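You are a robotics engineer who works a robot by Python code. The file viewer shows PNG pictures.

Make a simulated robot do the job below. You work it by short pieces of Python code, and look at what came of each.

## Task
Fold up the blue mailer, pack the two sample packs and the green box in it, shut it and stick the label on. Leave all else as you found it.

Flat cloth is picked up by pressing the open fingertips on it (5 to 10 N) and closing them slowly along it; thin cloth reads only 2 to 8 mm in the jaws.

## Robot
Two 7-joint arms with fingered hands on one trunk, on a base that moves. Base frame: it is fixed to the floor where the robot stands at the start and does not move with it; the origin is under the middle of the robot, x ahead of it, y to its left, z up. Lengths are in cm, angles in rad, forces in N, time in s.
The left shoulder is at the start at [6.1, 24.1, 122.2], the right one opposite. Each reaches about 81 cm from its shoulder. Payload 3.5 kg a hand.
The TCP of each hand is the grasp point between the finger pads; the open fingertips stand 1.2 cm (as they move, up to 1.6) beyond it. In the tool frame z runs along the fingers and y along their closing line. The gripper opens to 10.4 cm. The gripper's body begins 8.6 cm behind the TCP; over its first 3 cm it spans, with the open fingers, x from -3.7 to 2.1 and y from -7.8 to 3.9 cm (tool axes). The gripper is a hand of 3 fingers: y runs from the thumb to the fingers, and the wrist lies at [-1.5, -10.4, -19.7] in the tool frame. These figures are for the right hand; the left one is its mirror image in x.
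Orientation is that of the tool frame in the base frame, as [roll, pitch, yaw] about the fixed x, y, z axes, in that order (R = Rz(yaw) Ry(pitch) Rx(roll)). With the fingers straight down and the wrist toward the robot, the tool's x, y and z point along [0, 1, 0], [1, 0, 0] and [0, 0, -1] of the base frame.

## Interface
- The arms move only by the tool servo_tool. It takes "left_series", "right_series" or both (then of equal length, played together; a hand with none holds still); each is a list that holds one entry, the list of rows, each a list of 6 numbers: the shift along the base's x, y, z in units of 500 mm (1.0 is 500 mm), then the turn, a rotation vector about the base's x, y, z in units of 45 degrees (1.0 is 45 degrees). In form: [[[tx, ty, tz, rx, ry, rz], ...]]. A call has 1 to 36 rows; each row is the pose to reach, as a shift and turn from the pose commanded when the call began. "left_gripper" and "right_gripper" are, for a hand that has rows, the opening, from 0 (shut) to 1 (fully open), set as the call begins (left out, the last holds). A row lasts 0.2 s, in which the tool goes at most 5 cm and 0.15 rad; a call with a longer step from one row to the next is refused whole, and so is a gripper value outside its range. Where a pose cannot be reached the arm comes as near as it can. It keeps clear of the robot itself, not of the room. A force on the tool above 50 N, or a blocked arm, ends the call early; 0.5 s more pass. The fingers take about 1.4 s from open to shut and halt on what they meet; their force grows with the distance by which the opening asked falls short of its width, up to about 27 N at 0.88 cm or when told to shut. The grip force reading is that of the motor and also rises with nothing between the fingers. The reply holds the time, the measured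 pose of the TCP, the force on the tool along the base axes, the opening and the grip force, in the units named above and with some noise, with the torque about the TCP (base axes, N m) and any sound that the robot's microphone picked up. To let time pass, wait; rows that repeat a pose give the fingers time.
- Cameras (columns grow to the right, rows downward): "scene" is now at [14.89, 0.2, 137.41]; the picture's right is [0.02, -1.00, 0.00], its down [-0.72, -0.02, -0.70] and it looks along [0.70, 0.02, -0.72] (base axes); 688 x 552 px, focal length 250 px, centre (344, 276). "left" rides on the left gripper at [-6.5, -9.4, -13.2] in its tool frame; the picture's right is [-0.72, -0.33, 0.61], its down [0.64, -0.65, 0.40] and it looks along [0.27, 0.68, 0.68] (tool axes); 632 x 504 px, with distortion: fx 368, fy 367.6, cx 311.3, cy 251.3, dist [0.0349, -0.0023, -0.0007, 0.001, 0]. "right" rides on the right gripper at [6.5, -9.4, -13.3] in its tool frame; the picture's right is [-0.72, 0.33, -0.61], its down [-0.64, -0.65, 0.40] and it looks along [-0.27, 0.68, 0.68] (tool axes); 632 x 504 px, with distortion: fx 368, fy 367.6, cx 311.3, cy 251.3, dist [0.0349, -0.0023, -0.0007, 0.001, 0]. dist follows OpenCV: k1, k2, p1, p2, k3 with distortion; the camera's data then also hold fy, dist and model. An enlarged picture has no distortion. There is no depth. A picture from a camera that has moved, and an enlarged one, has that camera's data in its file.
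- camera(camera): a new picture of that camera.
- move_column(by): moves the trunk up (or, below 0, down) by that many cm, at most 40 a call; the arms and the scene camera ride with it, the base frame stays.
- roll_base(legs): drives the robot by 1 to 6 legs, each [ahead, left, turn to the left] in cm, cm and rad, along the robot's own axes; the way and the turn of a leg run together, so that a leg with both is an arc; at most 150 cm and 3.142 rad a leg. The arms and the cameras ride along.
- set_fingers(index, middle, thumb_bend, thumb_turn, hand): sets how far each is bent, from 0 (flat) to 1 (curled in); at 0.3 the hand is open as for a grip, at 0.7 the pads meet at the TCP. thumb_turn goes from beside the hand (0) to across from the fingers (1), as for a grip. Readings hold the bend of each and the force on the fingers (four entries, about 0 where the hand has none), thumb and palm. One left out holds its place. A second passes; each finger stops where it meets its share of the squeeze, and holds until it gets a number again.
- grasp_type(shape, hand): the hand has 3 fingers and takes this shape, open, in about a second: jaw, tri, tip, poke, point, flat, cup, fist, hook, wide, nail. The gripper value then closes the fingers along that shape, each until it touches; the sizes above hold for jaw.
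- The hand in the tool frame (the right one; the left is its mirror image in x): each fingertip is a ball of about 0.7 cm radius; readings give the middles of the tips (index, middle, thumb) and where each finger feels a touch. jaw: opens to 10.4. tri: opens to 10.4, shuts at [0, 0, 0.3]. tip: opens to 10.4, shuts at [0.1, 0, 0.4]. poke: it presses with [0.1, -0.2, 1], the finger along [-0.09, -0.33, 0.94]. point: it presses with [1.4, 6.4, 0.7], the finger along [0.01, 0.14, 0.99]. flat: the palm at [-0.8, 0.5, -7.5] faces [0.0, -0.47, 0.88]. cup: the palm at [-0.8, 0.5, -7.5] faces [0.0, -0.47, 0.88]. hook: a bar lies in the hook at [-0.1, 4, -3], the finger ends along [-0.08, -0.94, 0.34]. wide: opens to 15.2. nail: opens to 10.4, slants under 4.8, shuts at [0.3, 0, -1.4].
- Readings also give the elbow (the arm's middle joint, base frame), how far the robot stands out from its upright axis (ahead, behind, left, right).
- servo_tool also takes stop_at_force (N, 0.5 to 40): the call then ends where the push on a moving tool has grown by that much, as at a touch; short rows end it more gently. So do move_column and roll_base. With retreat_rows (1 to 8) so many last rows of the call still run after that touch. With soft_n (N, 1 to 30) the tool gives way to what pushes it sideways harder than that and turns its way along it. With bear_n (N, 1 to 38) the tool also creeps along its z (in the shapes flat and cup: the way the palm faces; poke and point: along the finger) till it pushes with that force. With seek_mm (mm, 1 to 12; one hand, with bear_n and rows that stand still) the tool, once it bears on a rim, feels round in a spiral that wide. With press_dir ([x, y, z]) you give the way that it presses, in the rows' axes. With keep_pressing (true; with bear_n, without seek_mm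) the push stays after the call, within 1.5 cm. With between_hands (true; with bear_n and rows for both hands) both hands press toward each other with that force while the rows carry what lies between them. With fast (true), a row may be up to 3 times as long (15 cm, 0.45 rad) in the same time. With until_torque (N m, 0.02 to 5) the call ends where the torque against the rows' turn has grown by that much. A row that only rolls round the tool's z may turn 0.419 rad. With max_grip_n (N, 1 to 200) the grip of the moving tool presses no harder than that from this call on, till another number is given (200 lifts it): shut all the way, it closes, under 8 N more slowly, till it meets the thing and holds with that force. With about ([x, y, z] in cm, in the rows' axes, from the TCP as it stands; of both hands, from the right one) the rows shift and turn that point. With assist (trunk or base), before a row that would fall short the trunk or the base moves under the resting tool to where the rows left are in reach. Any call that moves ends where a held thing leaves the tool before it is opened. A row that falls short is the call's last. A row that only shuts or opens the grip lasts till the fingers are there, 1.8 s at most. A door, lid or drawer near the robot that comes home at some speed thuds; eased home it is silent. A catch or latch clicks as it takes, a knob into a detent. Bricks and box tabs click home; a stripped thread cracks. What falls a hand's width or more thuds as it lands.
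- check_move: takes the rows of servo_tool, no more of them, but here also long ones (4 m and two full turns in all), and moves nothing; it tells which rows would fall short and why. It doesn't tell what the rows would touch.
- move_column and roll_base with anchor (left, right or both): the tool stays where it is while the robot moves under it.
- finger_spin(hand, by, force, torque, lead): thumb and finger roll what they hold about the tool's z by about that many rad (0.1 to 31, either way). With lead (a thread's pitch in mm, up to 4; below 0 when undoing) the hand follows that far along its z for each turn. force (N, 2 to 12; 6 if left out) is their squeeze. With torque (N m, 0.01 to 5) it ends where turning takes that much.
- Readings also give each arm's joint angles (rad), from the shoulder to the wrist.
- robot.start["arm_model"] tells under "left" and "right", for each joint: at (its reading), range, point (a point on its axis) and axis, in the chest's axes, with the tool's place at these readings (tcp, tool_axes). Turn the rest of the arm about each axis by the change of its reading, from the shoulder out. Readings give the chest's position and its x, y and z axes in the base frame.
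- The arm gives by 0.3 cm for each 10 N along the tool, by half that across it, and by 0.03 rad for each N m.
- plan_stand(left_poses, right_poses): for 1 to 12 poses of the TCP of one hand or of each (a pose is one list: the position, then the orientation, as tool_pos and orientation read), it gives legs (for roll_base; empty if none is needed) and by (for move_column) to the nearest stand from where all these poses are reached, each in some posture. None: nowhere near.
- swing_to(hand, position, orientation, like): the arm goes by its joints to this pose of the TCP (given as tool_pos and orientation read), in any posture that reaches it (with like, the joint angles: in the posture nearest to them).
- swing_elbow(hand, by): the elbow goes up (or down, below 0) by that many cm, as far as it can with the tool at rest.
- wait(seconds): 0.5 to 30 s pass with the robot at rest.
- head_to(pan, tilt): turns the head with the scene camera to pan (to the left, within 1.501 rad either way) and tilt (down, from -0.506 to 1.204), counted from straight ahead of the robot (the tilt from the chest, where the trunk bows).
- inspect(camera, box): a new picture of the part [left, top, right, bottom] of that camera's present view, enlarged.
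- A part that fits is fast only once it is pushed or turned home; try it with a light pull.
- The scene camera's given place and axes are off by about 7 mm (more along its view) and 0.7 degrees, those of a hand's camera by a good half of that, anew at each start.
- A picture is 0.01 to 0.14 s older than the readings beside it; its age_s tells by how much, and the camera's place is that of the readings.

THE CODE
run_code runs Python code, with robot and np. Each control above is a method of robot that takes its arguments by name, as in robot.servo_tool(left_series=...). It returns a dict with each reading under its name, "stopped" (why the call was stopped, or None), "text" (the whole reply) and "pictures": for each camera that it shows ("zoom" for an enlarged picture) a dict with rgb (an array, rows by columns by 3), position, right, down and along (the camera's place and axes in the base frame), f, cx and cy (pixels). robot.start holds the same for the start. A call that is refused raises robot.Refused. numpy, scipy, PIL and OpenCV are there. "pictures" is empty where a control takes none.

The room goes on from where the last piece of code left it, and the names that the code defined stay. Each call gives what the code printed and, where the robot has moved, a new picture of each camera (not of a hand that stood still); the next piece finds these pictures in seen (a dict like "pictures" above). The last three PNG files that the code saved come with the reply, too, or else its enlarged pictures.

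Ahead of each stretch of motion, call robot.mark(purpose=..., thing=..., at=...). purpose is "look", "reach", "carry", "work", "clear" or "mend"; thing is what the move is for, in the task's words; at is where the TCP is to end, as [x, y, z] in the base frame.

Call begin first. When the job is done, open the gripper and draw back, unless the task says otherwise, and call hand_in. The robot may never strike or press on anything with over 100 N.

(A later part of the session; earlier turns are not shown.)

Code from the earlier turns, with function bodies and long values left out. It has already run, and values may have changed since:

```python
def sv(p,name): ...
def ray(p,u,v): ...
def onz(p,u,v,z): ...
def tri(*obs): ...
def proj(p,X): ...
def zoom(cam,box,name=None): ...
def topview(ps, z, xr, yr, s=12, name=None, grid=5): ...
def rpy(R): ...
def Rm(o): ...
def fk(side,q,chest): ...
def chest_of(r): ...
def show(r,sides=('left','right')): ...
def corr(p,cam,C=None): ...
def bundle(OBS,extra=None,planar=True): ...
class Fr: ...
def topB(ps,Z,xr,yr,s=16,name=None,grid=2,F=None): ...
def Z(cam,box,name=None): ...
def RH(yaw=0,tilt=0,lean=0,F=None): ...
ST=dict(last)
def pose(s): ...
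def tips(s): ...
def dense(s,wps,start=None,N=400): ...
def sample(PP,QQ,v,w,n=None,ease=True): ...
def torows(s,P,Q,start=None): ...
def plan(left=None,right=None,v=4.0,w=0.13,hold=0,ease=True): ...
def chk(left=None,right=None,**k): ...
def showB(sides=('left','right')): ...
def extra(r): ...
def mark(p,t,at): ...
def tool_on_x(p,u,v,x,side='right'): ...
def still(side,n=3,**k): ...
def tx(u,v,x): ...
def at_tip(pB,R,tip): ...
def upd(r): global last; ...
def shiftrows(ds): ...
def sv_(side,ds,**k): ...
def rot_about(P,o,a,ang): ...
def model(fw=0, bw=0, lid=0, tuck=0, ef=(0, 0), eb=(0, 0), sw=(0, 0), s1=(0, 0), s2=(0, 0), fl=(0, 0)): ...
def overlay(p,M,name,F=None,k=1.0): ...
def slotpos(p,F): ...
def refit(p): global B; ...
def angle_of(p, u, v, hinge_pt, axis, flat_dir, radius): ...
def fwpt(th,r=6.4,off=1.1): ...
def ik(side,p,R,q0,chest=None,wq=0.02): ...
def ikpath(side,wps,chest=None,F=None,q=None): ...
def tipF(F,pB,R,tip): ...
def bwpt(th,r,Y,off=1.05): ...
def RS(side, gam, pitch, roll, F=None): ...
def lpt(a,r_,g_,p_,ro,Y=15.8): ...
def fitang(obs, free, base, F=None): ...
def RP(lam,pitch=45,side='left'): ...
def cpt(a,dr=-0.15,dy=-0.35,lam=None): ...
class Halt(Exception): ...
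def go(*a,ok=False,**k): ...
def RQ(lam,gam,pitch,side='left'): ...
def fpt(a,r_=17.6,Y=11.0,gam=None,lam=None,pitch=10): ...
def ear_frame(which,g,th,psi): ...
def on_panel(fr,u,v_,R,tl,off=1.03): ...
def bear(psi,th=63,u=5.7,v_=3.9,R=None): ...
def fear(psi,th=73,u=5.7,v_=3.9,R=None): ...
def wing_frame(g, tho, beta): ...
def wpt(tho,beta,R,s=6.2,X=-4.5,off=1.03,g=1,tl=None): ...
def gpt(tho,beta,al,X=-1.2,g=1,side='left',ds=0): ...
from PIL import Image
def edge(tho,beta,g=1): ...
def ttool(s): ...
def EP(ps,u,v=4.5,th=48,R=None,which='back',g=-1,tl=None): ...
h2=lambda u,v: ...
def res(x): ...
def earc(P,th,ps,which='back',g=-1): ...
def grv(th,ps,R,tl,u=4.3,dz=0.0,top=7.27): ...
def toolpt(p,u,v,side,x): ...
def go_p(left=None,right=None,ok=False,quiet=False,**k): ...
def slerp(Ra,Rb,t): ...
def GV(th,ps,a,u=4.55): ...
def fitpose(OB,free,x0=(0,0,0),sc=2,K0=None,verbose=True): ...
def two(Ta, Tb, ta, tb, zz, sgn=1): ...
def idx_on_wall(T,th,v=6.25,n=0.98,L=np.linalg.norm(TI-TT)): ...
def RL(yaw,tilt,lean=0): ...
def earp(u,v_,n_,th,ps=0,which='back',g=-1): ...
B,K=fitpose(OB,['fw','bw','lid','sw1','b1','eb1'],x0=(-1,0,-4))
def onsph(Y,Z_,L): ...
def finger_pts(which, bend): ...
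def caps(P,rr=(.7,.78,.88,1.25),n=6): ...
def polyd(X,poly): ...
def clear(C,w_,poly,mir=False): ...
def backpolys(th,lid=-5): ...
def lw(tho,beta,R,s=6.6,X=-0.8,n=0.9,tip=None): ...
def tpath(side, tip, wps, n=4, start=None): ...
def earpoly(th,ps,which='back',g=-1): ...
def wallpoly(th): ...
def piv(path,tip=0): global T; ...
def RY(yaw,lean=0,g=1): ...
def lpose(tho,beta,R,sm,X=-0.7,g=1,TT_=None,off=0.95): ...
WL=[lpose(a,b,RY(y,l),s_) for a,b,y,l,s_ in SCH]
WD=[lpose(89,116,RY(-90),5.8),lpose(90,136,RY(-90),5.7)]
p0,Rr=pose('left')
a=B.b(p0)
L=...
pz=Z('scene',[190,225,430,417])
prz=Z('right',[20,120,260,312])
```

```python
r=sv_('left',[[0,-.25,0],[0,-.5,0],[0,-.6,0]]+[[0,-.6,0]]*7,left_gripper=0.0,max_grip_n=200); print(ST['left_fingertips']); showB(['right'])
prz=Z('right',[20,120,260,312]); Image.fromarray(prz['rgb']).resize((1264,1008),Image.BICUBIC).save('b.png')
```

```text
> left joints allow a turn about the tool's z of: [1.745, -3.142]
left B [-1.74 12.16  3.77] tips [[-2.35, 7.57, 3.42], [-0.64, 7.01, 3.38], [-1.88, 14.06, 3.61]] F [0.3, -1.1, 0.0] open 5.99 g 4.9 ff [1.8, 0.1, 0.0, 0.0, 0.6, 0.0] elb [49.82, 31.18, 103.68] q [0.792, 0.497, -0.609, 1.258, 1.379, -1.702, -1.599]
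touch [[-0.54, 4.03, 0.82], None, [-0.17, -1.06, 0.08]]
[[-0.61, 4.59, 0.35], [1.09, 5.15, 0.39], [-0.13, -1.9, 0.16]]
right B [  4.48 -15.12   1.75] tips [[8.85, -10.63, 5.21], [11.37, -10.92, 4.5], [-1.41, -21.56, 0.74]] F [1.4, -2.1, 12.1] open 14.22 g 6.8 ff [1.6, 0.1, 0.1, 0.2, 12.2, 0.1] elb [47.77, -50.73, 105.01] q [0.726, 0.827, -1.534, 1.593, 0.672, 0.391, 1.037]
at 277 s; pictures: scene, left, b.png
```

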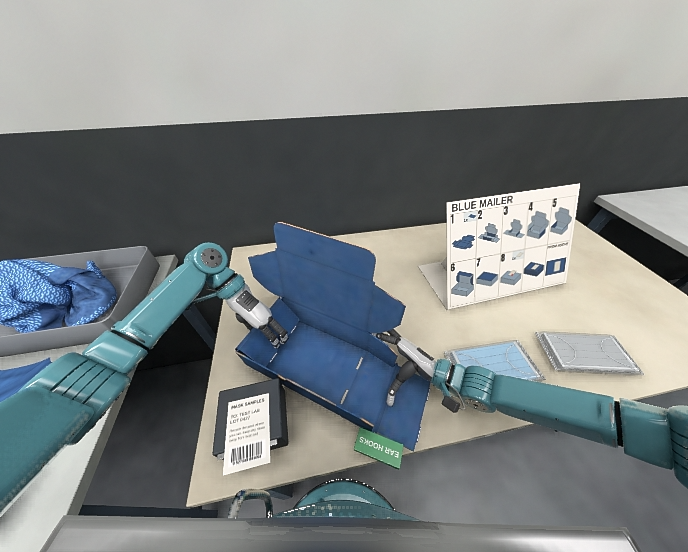

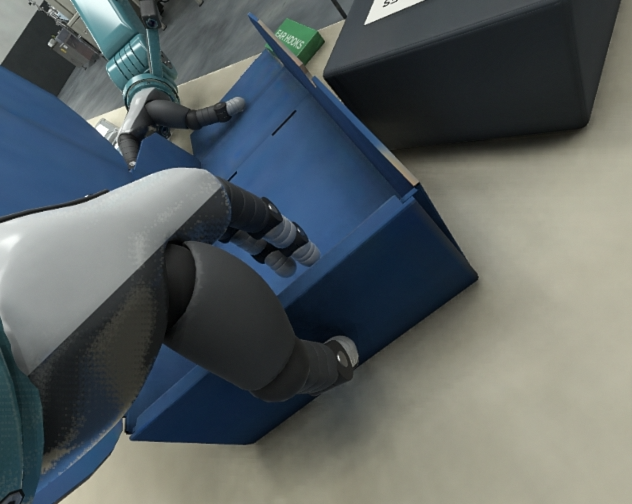

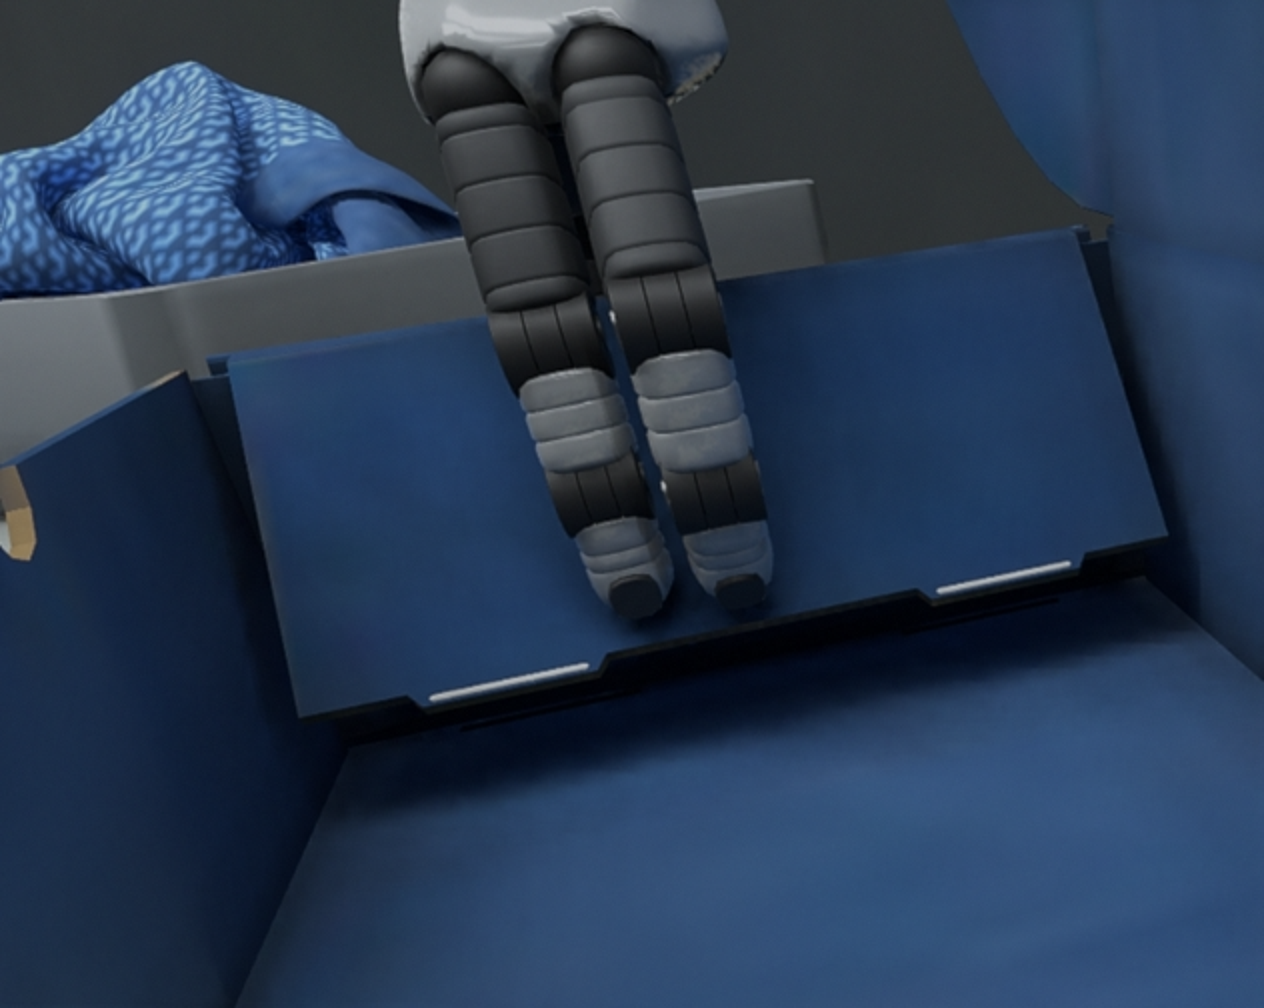

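```python
tl=ttool('left'); x_=B.b(tips('left')[0])[0]
W=tpath('left',tl[0],[((x_,8.7,2.9),RY(-90,-8)),((x_,9.9,2.6),RY(-90,-15)),((x_,11.35,2.55),RY(-90,-20))],n=2)
mark('work','blue mailer: press the left inner wall out against the ears',W[-1][0])
r=go(left=W,v=.7,w=.06,stop_at_force=9,ok=True); print(ST['left_touch'],ST['left_fingertips']); showB(['right'])
pz=Z('scene',[190,225,430,417]); overlay(pz,model(**K),'a.png',k=1.5)
prz=Z('right',[20,120,260,312]); Image.fromarray(prz['rgb']).resize((1264,1008),Image.BICUBIC).save('b.png')
```

```text
STOPPED stopped in row 4 (left hand): the held thing left the tool; the commanded pose is now the measured one
  > left joints allow a turn about the tool's z of: [1.92, -2.967]
  > stopped in row 4 (left hand): the held thing left the tool; the commanded pose is now the measured one
left B [-1.8  12.68  3.83] tips [[-2.41, 8.13, 3.11], [-0.7, 7.58, 3.02], [-1.88, 14.4, 3.72]] F [-0.9, -1.2, 0.6] open 5.92 g 4.5 ff [1.6, 0.0, 0.0, 0.1, 0.0, 0.0] elb [49.76, 31.22, 103.63] q [0.792, 0.511, -0.635, 1.325, 1.321, -1.689, -1.552]
[[-0.68, 4.26, 0.85], None, None] [[-0.61, 4.59, 0.35], [1.09, 5.15, 0.39], [-0.07, -1.71, 0.25]]
right B [  4.28 -15.09   1.84] tips [[8.66, -10.59, 4.96], [11.21, -10.88, 4.44], [-1.5, -21.49, 0.65]] F [-0.3, -0.8, 5.7] open 14.05 g 3.0 ff [1.6, 0.0, 0.0, 0.0, 5.2, 0.0] elb [47.8, -50.77, 105.19] q [0.733, 0.834, -1.536, 1.609, 0.679, 0.37, 1.049]
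at 279 s; pictures: scene, left, a.png, b.png
```

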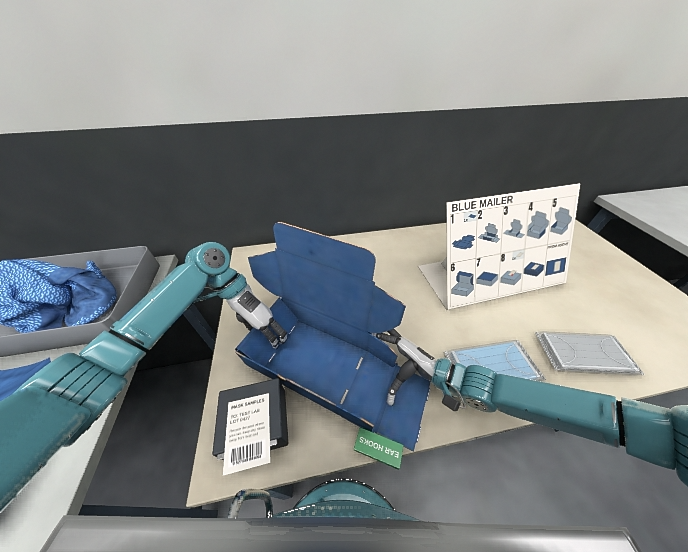

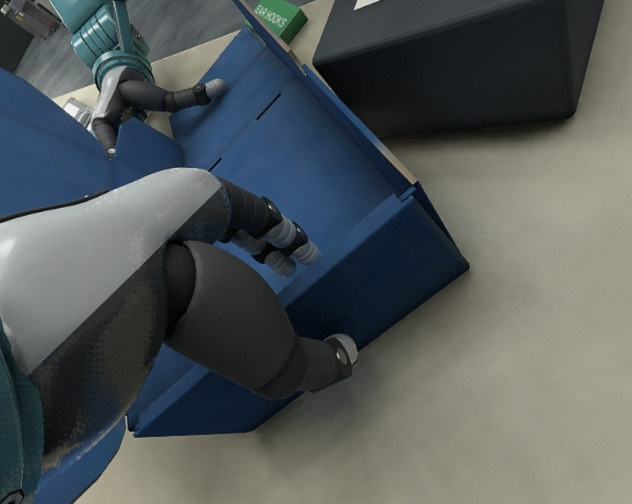

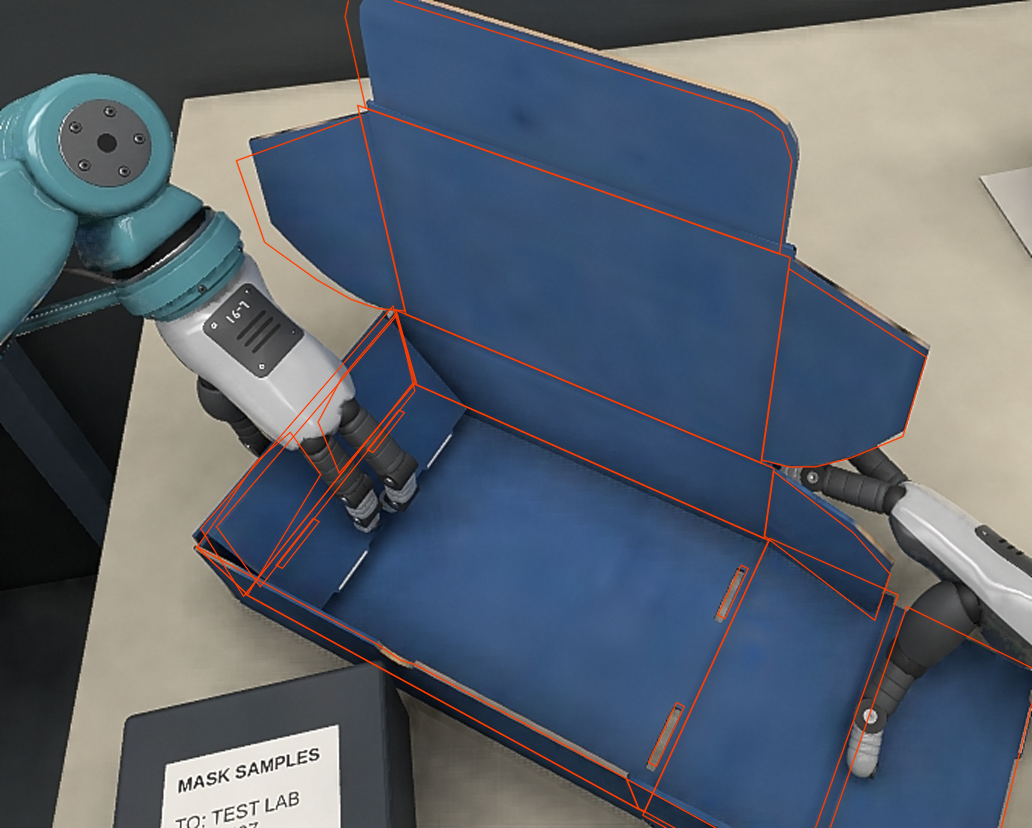

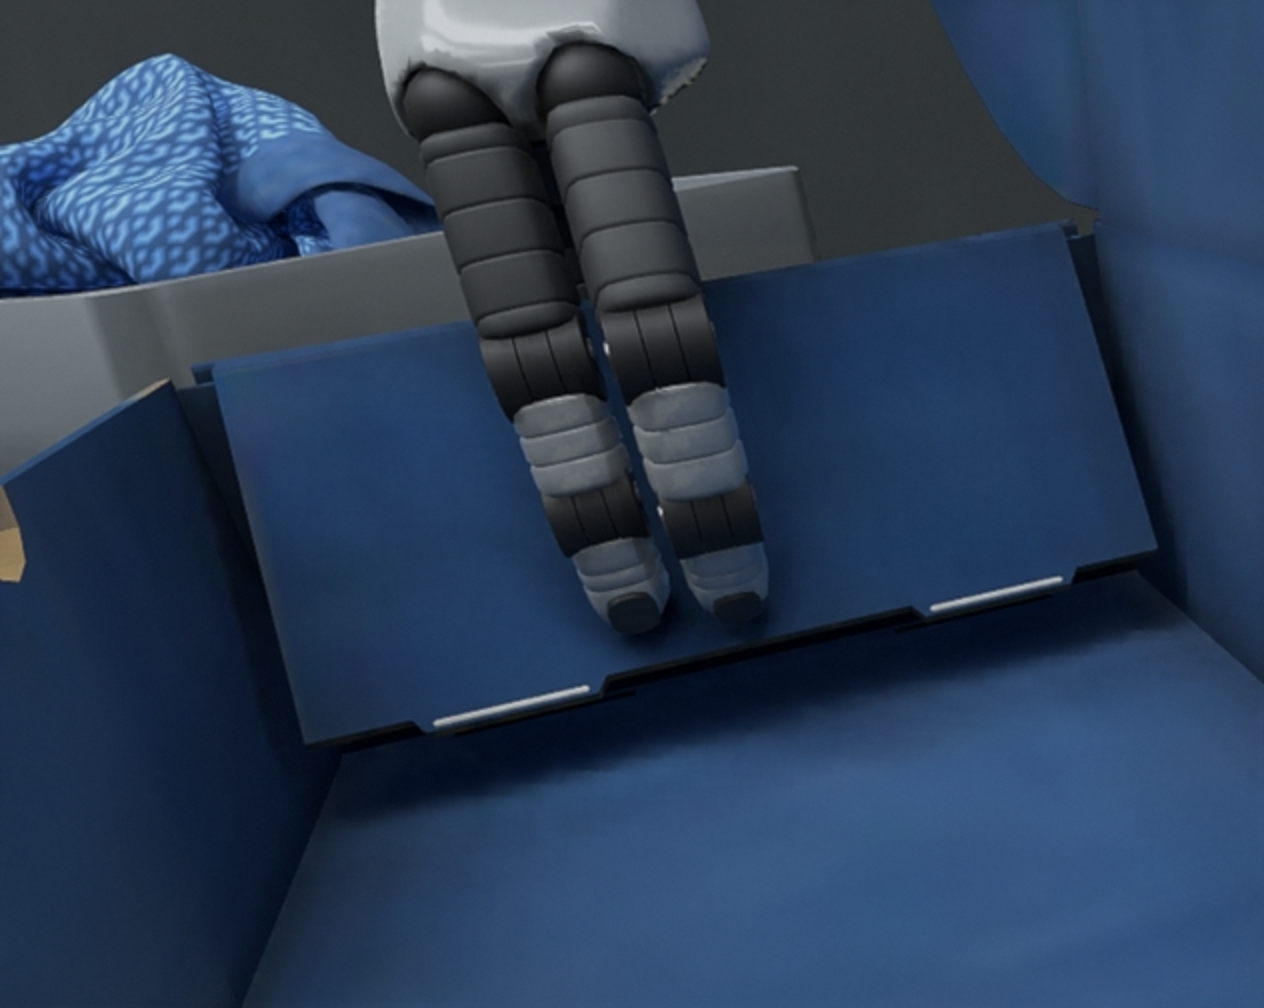

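```python
mark('work','blue mailer: hold it down',pose('right')[0])
r=still('right',3,bear_n=12,press_dir=[0,0,-1],keep_pressing=True)
tl=ttool('left'); x_=B.b(tips('left')[0])[0]
W=tpath('left',tl[0],[((x_,9.0,2.8),RY(-90,-10)),((x_,10.0,2.6),RY(-90,-15)),((x_,11.35,2.55),RY(-90,-20))],n=2)
mark('work','blue mailer: press the left inner wall out against the ears',W[-1][0])
r=go(left=W,v=.7,w=.06,stop_at_force=9,ok=True); print(ST['left_touch'],ST['left_fingertips']); showB(['right'])
pz=Z('scene',[190,225,430,417]); overlay(pz,model(**K),'a.png',k=1.5)
prz=Z('right',[20,120,260,312]); Image.fromarray(prz['rgb']).resize((1264,1008),Image.BICUBIC).save('b.png')
```

```text
> right joints allow a turn about the tool's z of: [3.316, -6.283]
right B [  4.49 -15.13   1.64] tips [[8.89, -10.59, 4.66], [11.44, -10.92, 4.2], [-1.4, -21.52, 0.66]] F [0.5, -0.6, 10.4] open 13.94 g 5.4 ff [1.6, 0.1, 0.0, 0.0, 9.0, 0.1] elb [48.27, -50.67, 105.14] q [0.737, 0.829, -1.541, 1.597, 0.677, 0.377, 1.058]
  > left joints allow a turn about the tool's z of: [2.094, -2.793]
left B [-1.81 15.22  4.45] tips [[-2.47, 10.6, 2.48], [-0.7, 10.41, 2.34], [-1.88, 16.91, 4.79]] F [-3.3, -6.0, -0.4] open 6.02 g 5.3 ff [4.8, 0.8, 0.0, 0.1, 0.1, 0.0] elb [50.03, 31.99, 104.26] q [0.827, 0.543, -0.728, 1.447, 1.136, -1.695, -1.44]
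[[-0.59, 4.69, 0.68], [1.13, 4.69, 0.76], None] [[-0.65, 5.01, 0.31], [1.13, 5.23, 0.37], [-0.07, -1.71, 0.25]]
right B [  4.59 -15.04   1.59] tips [[8.88, -10.61, 4.61], [11.56, -10.84, 4.13], [-1.36, -21.24, 0.69]] F [1.9, 1.0, 11.8] open 13.7 g 5.7 ff [1.8, 0.0, 0.1, 0.0, 10.8, 0.1] elb [48.18, -50.47, 104.9] q [0.733, 0.824, -1.539, 1.593, 0.679, 0.375, 1.058]
at 282 s; pictures: scene, right, left, a.png, b.png
```

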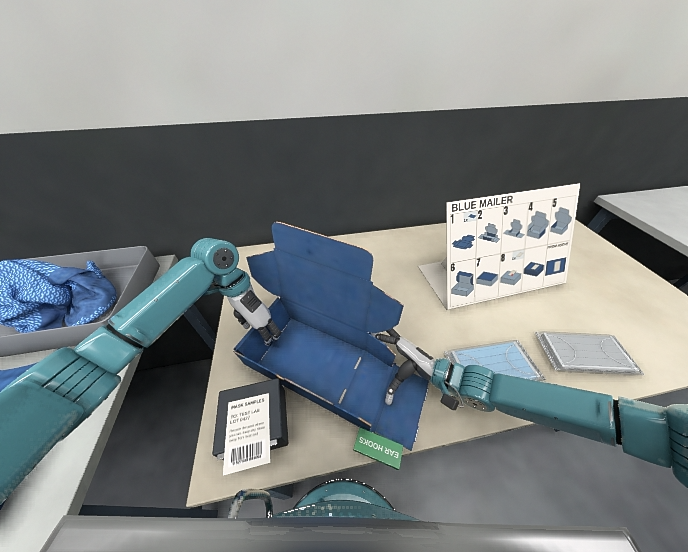

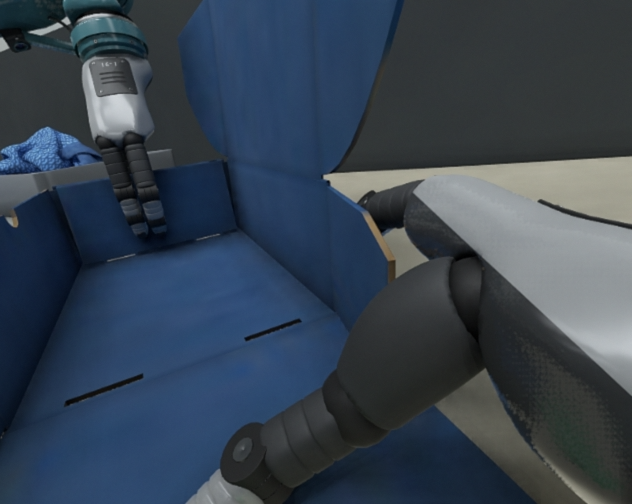

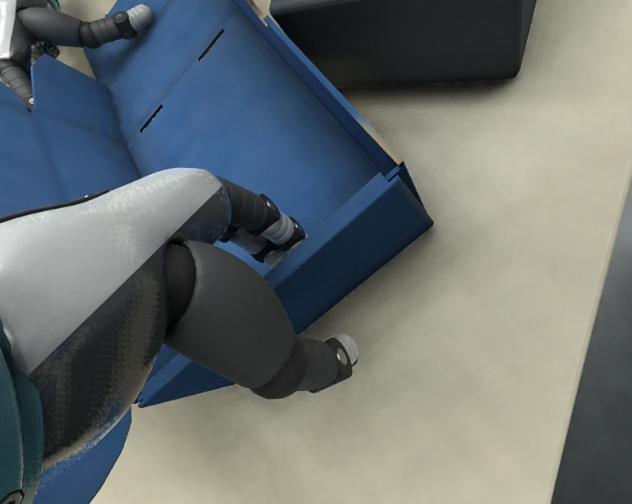

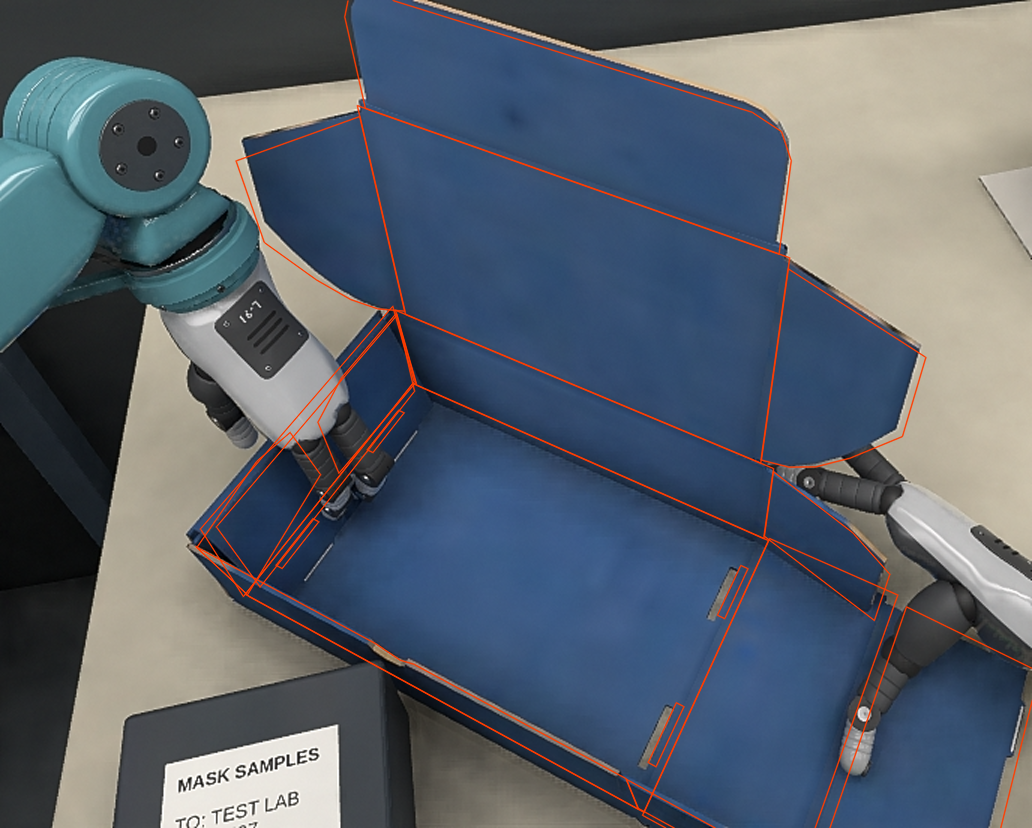

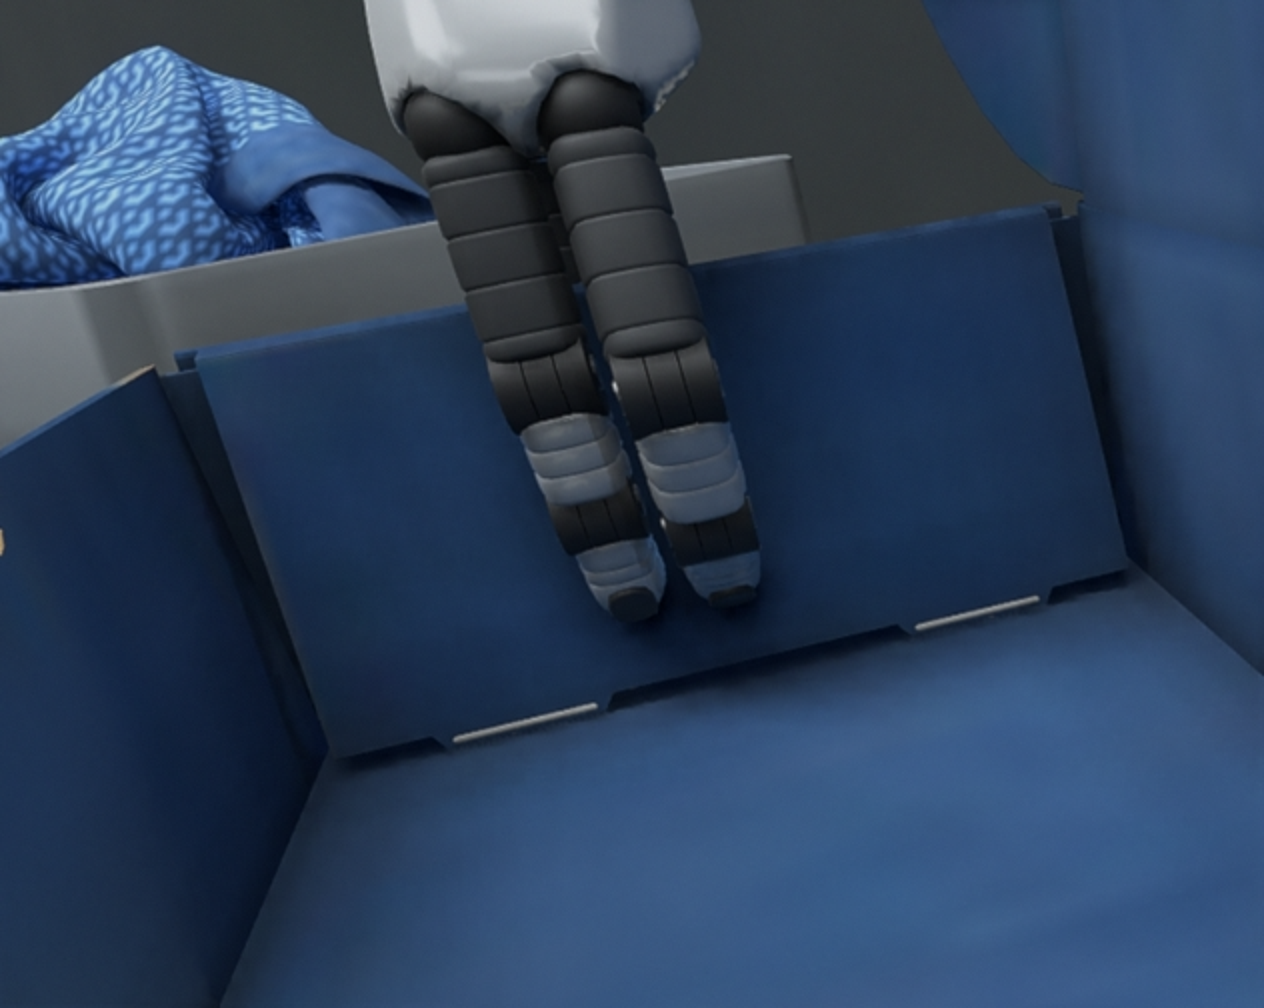

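```python
print(ST['left_bend'])
r=upd(robot.set_fingers(thumb_bend=0.95,hand='left')); extra(r); showB(['left']); print(ST['left_fingertips'],ST['left_bend'],ST['left_touch'])
r=upd(robot.wait(seconds=1.0)); extra(r); showB(); print(ST['left_fingertips'],ST['left_bend'],ST['left_touch'])
```

```text
[0.37, 0.35, 0.6, 1.0]
left B [-1.87 15.67  4.47] tips [[-2.59, 10.59, 2.48], [-0.76, 10.53, 2.38], [-2.52, 14.01, 4.95]] F [2.9, 4.0, 2.2] open 2.76 g 18.2 ff [11.0, 5.9, 0.1, 0.1, 19.7, 0.0] elb [50.19, 32.19, 104.82] q [0.833, 0.546, -0.719, 1.429, 1.148, -1.696, -1.459]
[[-0.7, 5.46, 0.24], [1.13, 5.54, 0.31], [-0.65, 1.42, -0.99]] [0.34, 0.33, 0.82, 1.0] [[-0.71, 5.13, 0.46], [1.04, 5.21, 0.58], [-0.54, 1.92, -1.17]]
left B [-1.86 15.65  4.47] tips [[-2.59, 10.56, 2.49], [-0.9, 10.45, 2.45], [-2.52, 13.99, 4.95]] F [1.1, 3.3, 2.2] open 2.76 g 18.9 ff [10.9, 6.3, 0.0, 0.0, 20.0, 0.0] elb [50.21, 32.16, 104.38] q [0.833, 0.545, -0.719, 1.428, 1.15, -1.696, -1.461]
right B [  4.6  -15.03   1.58] tips [[8.81, -10.51, 4.65], [11.56, -10.83, 4.12], [-1.35, -21.23, 0.68]] F [1.7, 0.6, 12.8] open 13.69 g 5.8 ff [1.7, 0.1, 0.1, 0.0, 10.6, 0.0] elb [48.18, -50.47, 104.9] q [0.735, 0.824, -1.539, 1.593, 0.679, 0.375, 1.058]
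[[-0.7, 5.46, 0.24], [0.99, 5.57, 0.24], [-0.65, 1.42, -0.99]] [0.35, 0.33, 0.82, 1.0] [[-0.69, 5.07, 0.52], [1.06, 5.24, 0.7], [-0.53, 1.93, -1.21]]
at 287 s; pictures: scene, left
```

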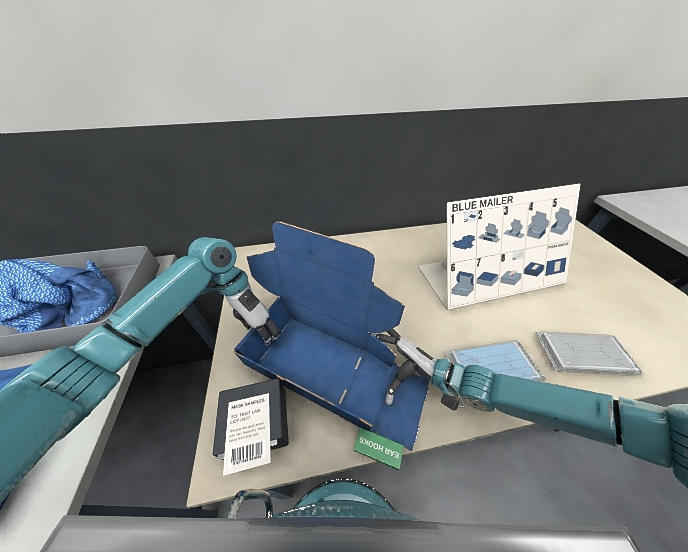

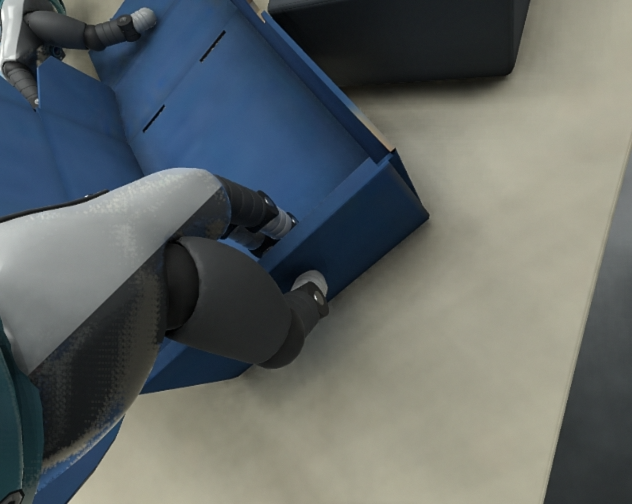

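```python
prz=Z('right',[40,150,250,300]); Image.fromarray(prz['rgb']).resize((1264,1008),Image.BICUBIC).save('a.png')
pz=Z('scene',[225,300,305,380]); Image.fromarray(pz['rgb']).resize((1376,1104),Image.BICUBIC).save('b.png')
pl=Z('left',[320,110,460,240]); Image.fromarray(pl['rgb']).resize((1264,1008),Image.BICUBIC).save('c.png')
```

```text
at 287 s; pictures: a.png, b.png, c.png
```

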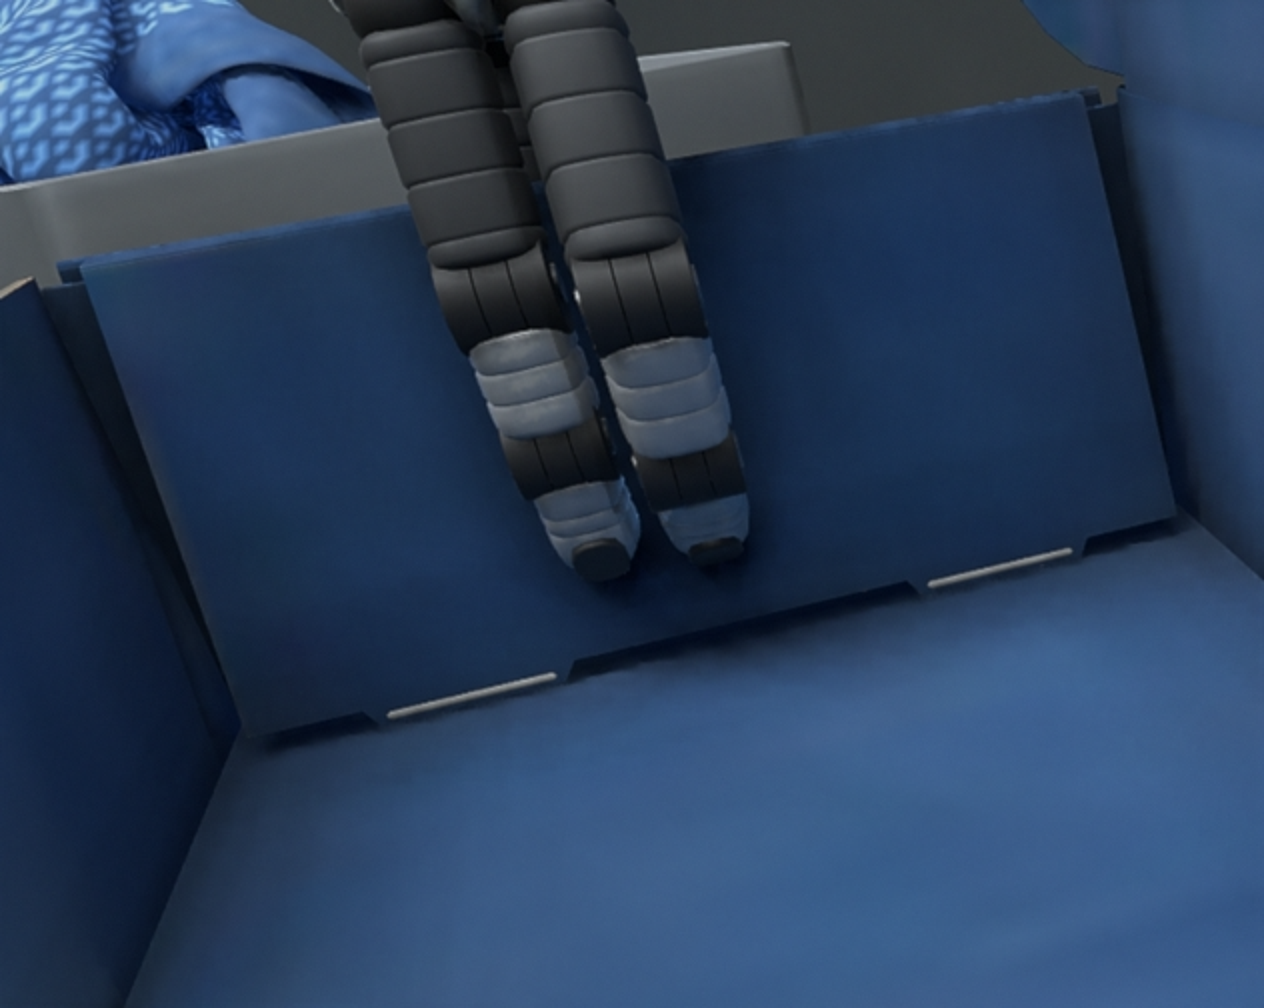

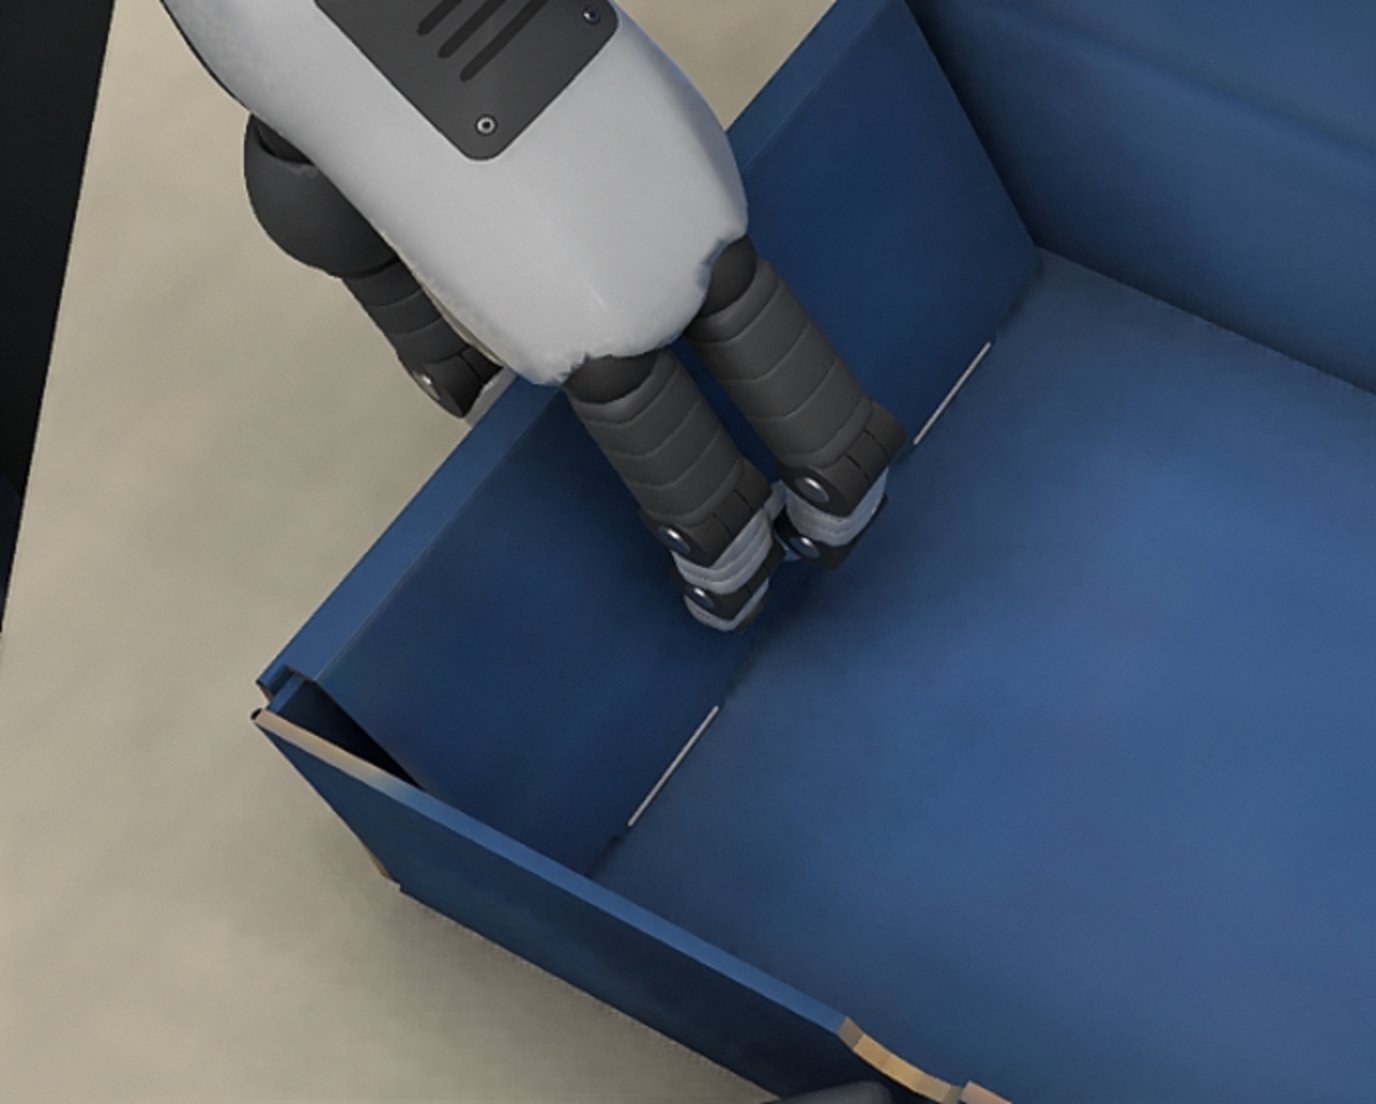

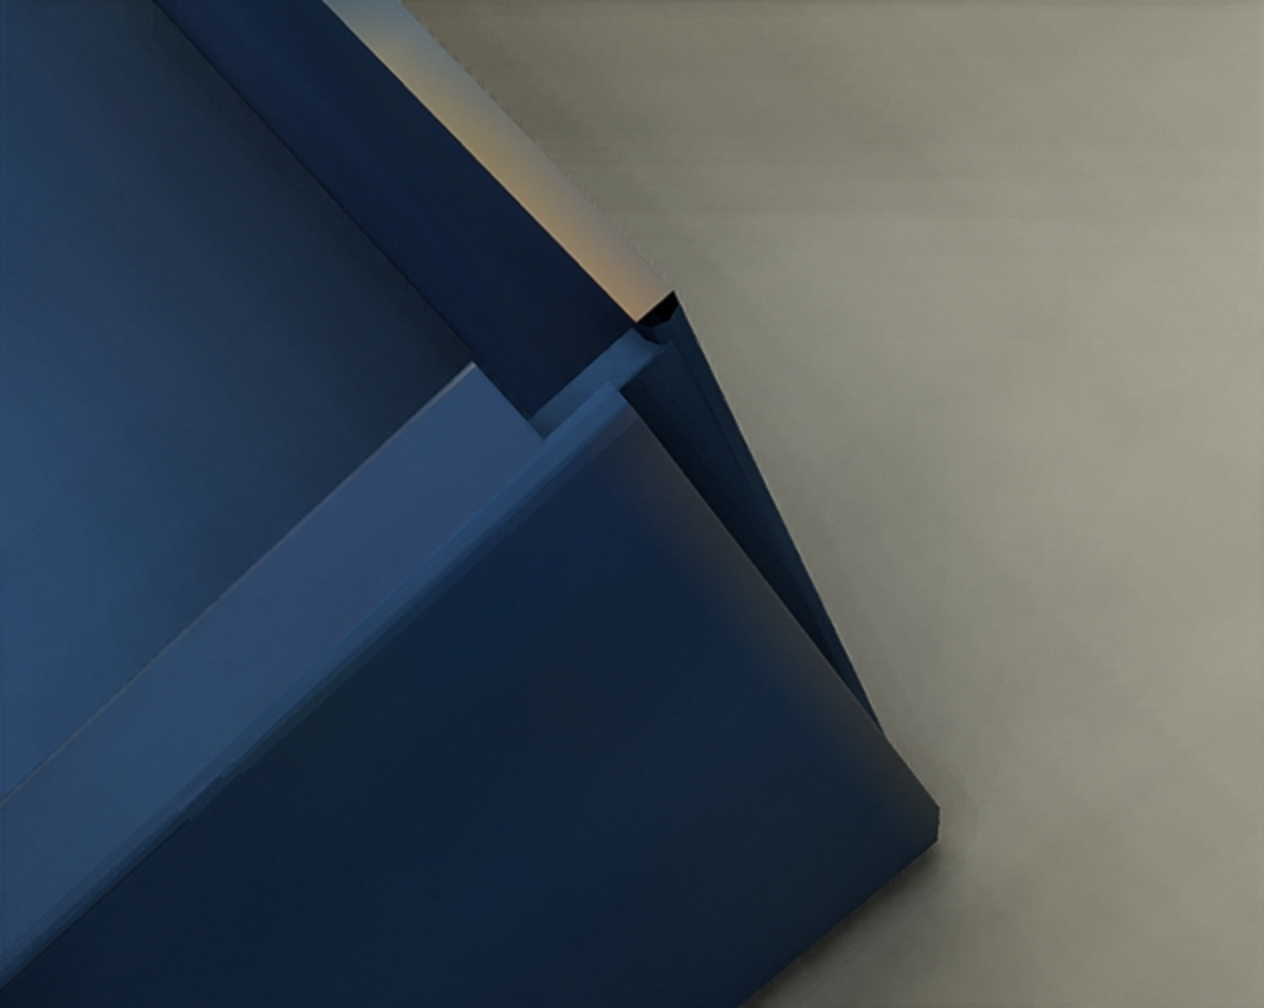

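```python
ps=Z('scene',[190,225,430,417]); refit(ps)
for u,v in((630,825),(716,708),(916,443),(990,343)): print('tab',B.b(onz(pz,*h2(u,v),80.3+.15)).round(2))
print('corner',B.b(onz(pz,*h2(1040,265),80.3+.35)).round(2))
for nm,a,b in(('tab1a',(630,825),(388,716)),('tab1b',(716,708),(556,677)),('tab2a',(916,443),(928,585)),('tab2b',(990,343),(1072,551)),('inner top front',(312,682),(83,268)),('outer top front',(260,684),(60,266)),('front wall top',(258,712),(35,279))):
    r_=tri((pz,*h2(*a)),(prz,*h2(*b))); print(nm,B.b(r_[0]).round(2),r_[1])
for nm,a,b in(('inner top front',(312,682),(472,364)),('outer top front',(260,684),(622,392)),('front wall top',(256,714),(675,292)),('outer foot',(392,880),(940,825))):
    r_=tri((pz,*h2(*a)),(pl,*h2(*b))); print(nm,B.b(r_[0]).round(2),r_[1])
showB(['left'])
K.update(sw=[0,90],s1=[0,90],s2=[0,81]); overlay(pz,model(**K),'b.png',k=2)
```

```text
slots [(0, -1), (0, 1)] shift [-0.59  0.43] deg 0.49095441806117324 res 0.008877267656325571
[68.39  4.31 80.3 ] -22.059647025910017
tab [-5.38  9.74  0.15]
tab [-2.9   9.77  0.15]
tab [3.24 9.75 0.15]
tab [5.75 9.77 0.15]
corner [7.62 9.82 0.35]
tab1a [-5.42  9.72  0.16] [0.04, 0.04]
tab1b [-2.93  9.77  0.11] [0.03, 0.03]
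tab2a [3.14 9.71 0.19] [0.08, 0.08]
tab2b [5.66 9.74 0.17] [0.07, 0.07]
inner top front [-7.71 12.02  7.55] [0.0, 0.0]
outer top front [-8.12 12.71  7.59] [0.01, 0.01]
front wall top [-8.47 12.48  7.47] [0.0, 0.0]
inner top front [-7.79 12.14  7.38] [0.12, 0.12]
outer top front [-8.22 12.87  7.4 ] [0.15, 0.15]
front wall top [-8.68 12.61  7.35] [0.21, 0.21]
outer foot [-8.1  13.12 -0.24] [0.19, 0.19]
left B [-1.14 15.24  4.47] tips [[-1.91, 10.15, 2.49], [-0.22, 10.03, 2.45], [-1.81, 13.58, 4.95]] F [1.1, 3.3, 2.2] open 2.76 g 18.9 ff [10.9, 6.3, 0.0, 0.0, 20.0, 0.0] elb [50.21, 32.16, 104.38] q [0.833, 0.545, -0.719, 1.428, 1.15, -1.696, -1.461]
at 287 s; pictures: b.png
```

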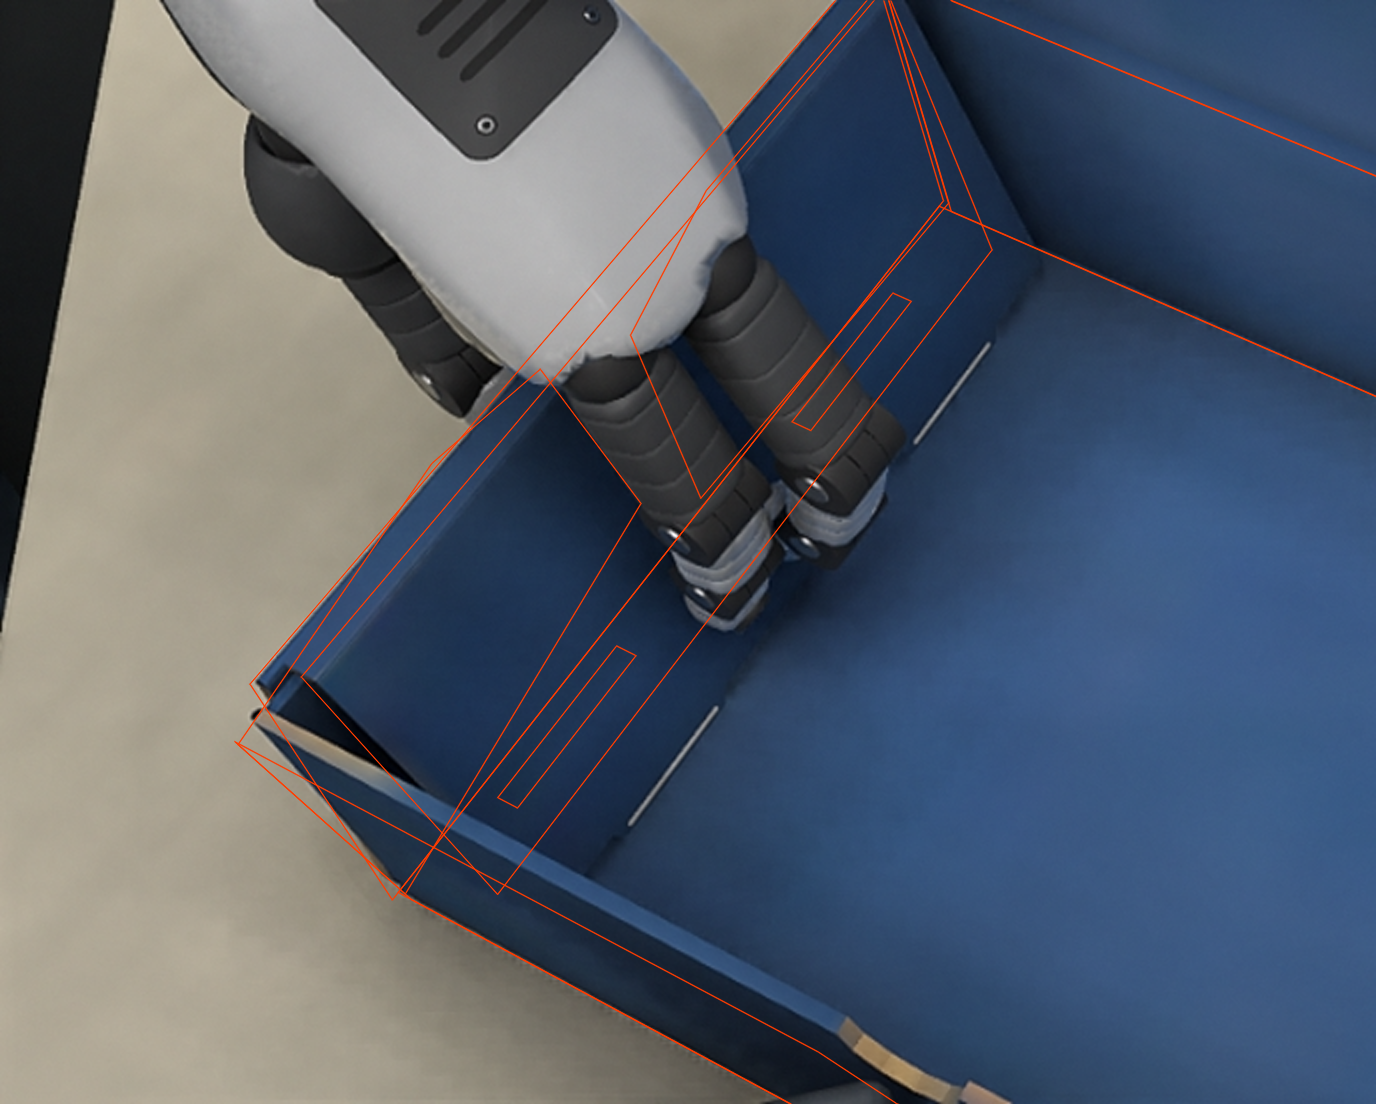

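```python
mark('work','blue mailer: press the left inner wall out against the ears',pose('left')[0])
r=upd(robot.set_fingers(index=0.6,middle=0.6,hand='left')); extra(r); showB(['left']); print(ST['left_fingertips'],ST['left_bend'])
r=upd(robot.wait(seconds=1.0)); extra(r); showB(); print(ST['left_fingertips'],ST['left_bend'],ST['left_touch'])
pz=Z('scene',[225,300,305,380]); overlay(pz,model(**K),'b.png',k=2)
```

```text
left B [-1.15 15.29  4.44] tips [[-1.93, 10.62, 2.47], [-0.1, 10.61, 2.39], [-1.77, 13.55, 4.97]] F [2.5, 4.6, 1.5] open 2.31 g 17.0 ff [7.7, 7.5, 0.0, 0.0, 19.8, 0.1] elb [50.21, 32.16, 104.38] q [0.833, 0.545, -0.721, 1.428, 1.147, -1.698, -1.461]
[[-0.71, 5.06, 0.34], [1.12, 5.07, 0.41], [-0.6, 1.48, -1.07]] [0.38, 0.37, 0.82, 1.0]
left B [-1.01 15.32  4.51] tips [[-1.8, 10.66, 2.53], [0.03, 10.65, 2.46], [-1.63, 13.58, 5.04]] F [2.8, 5.5, 1.4] open 2.26 g 17.4 ff [7.6, 6.6, 0.0, 0.0, 19.4, 0.0] elb [50.21, 32.16, 104.38] q [0.833, 0.545, -0.723, 1.429, 1.145, -1.698, -1.461]
right B [  5.06 -15.5    1.58] tips [[9.23, -11.13, 4.5], [12.05, -11.36, 4.12], [-0.94, -21.65, 0.68]] F [1.8, 0.4, 11.8] open 13.69 g 5.8 ff [1.7, 0.0, 0.1, 0.1, 10.6, 0.0] elb [48.18, -50.47, 104.9] q [0.735, 0.824, -1.539, 1.593, 0.679, 0.375, 1.058]
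[[-0.71, 5.06, 0.34], [1.12, 5.07, 0.41], [-0.6, 1.48, -1.07]] [0.38, 0.37, 0.81, 1.0] [[-0.67, 4.58, 0.52], [1.1, 4.56, 0.63], [-0.57, 1.95, -1.28]]
at 289 s; pictures: scene, left, b.png
```

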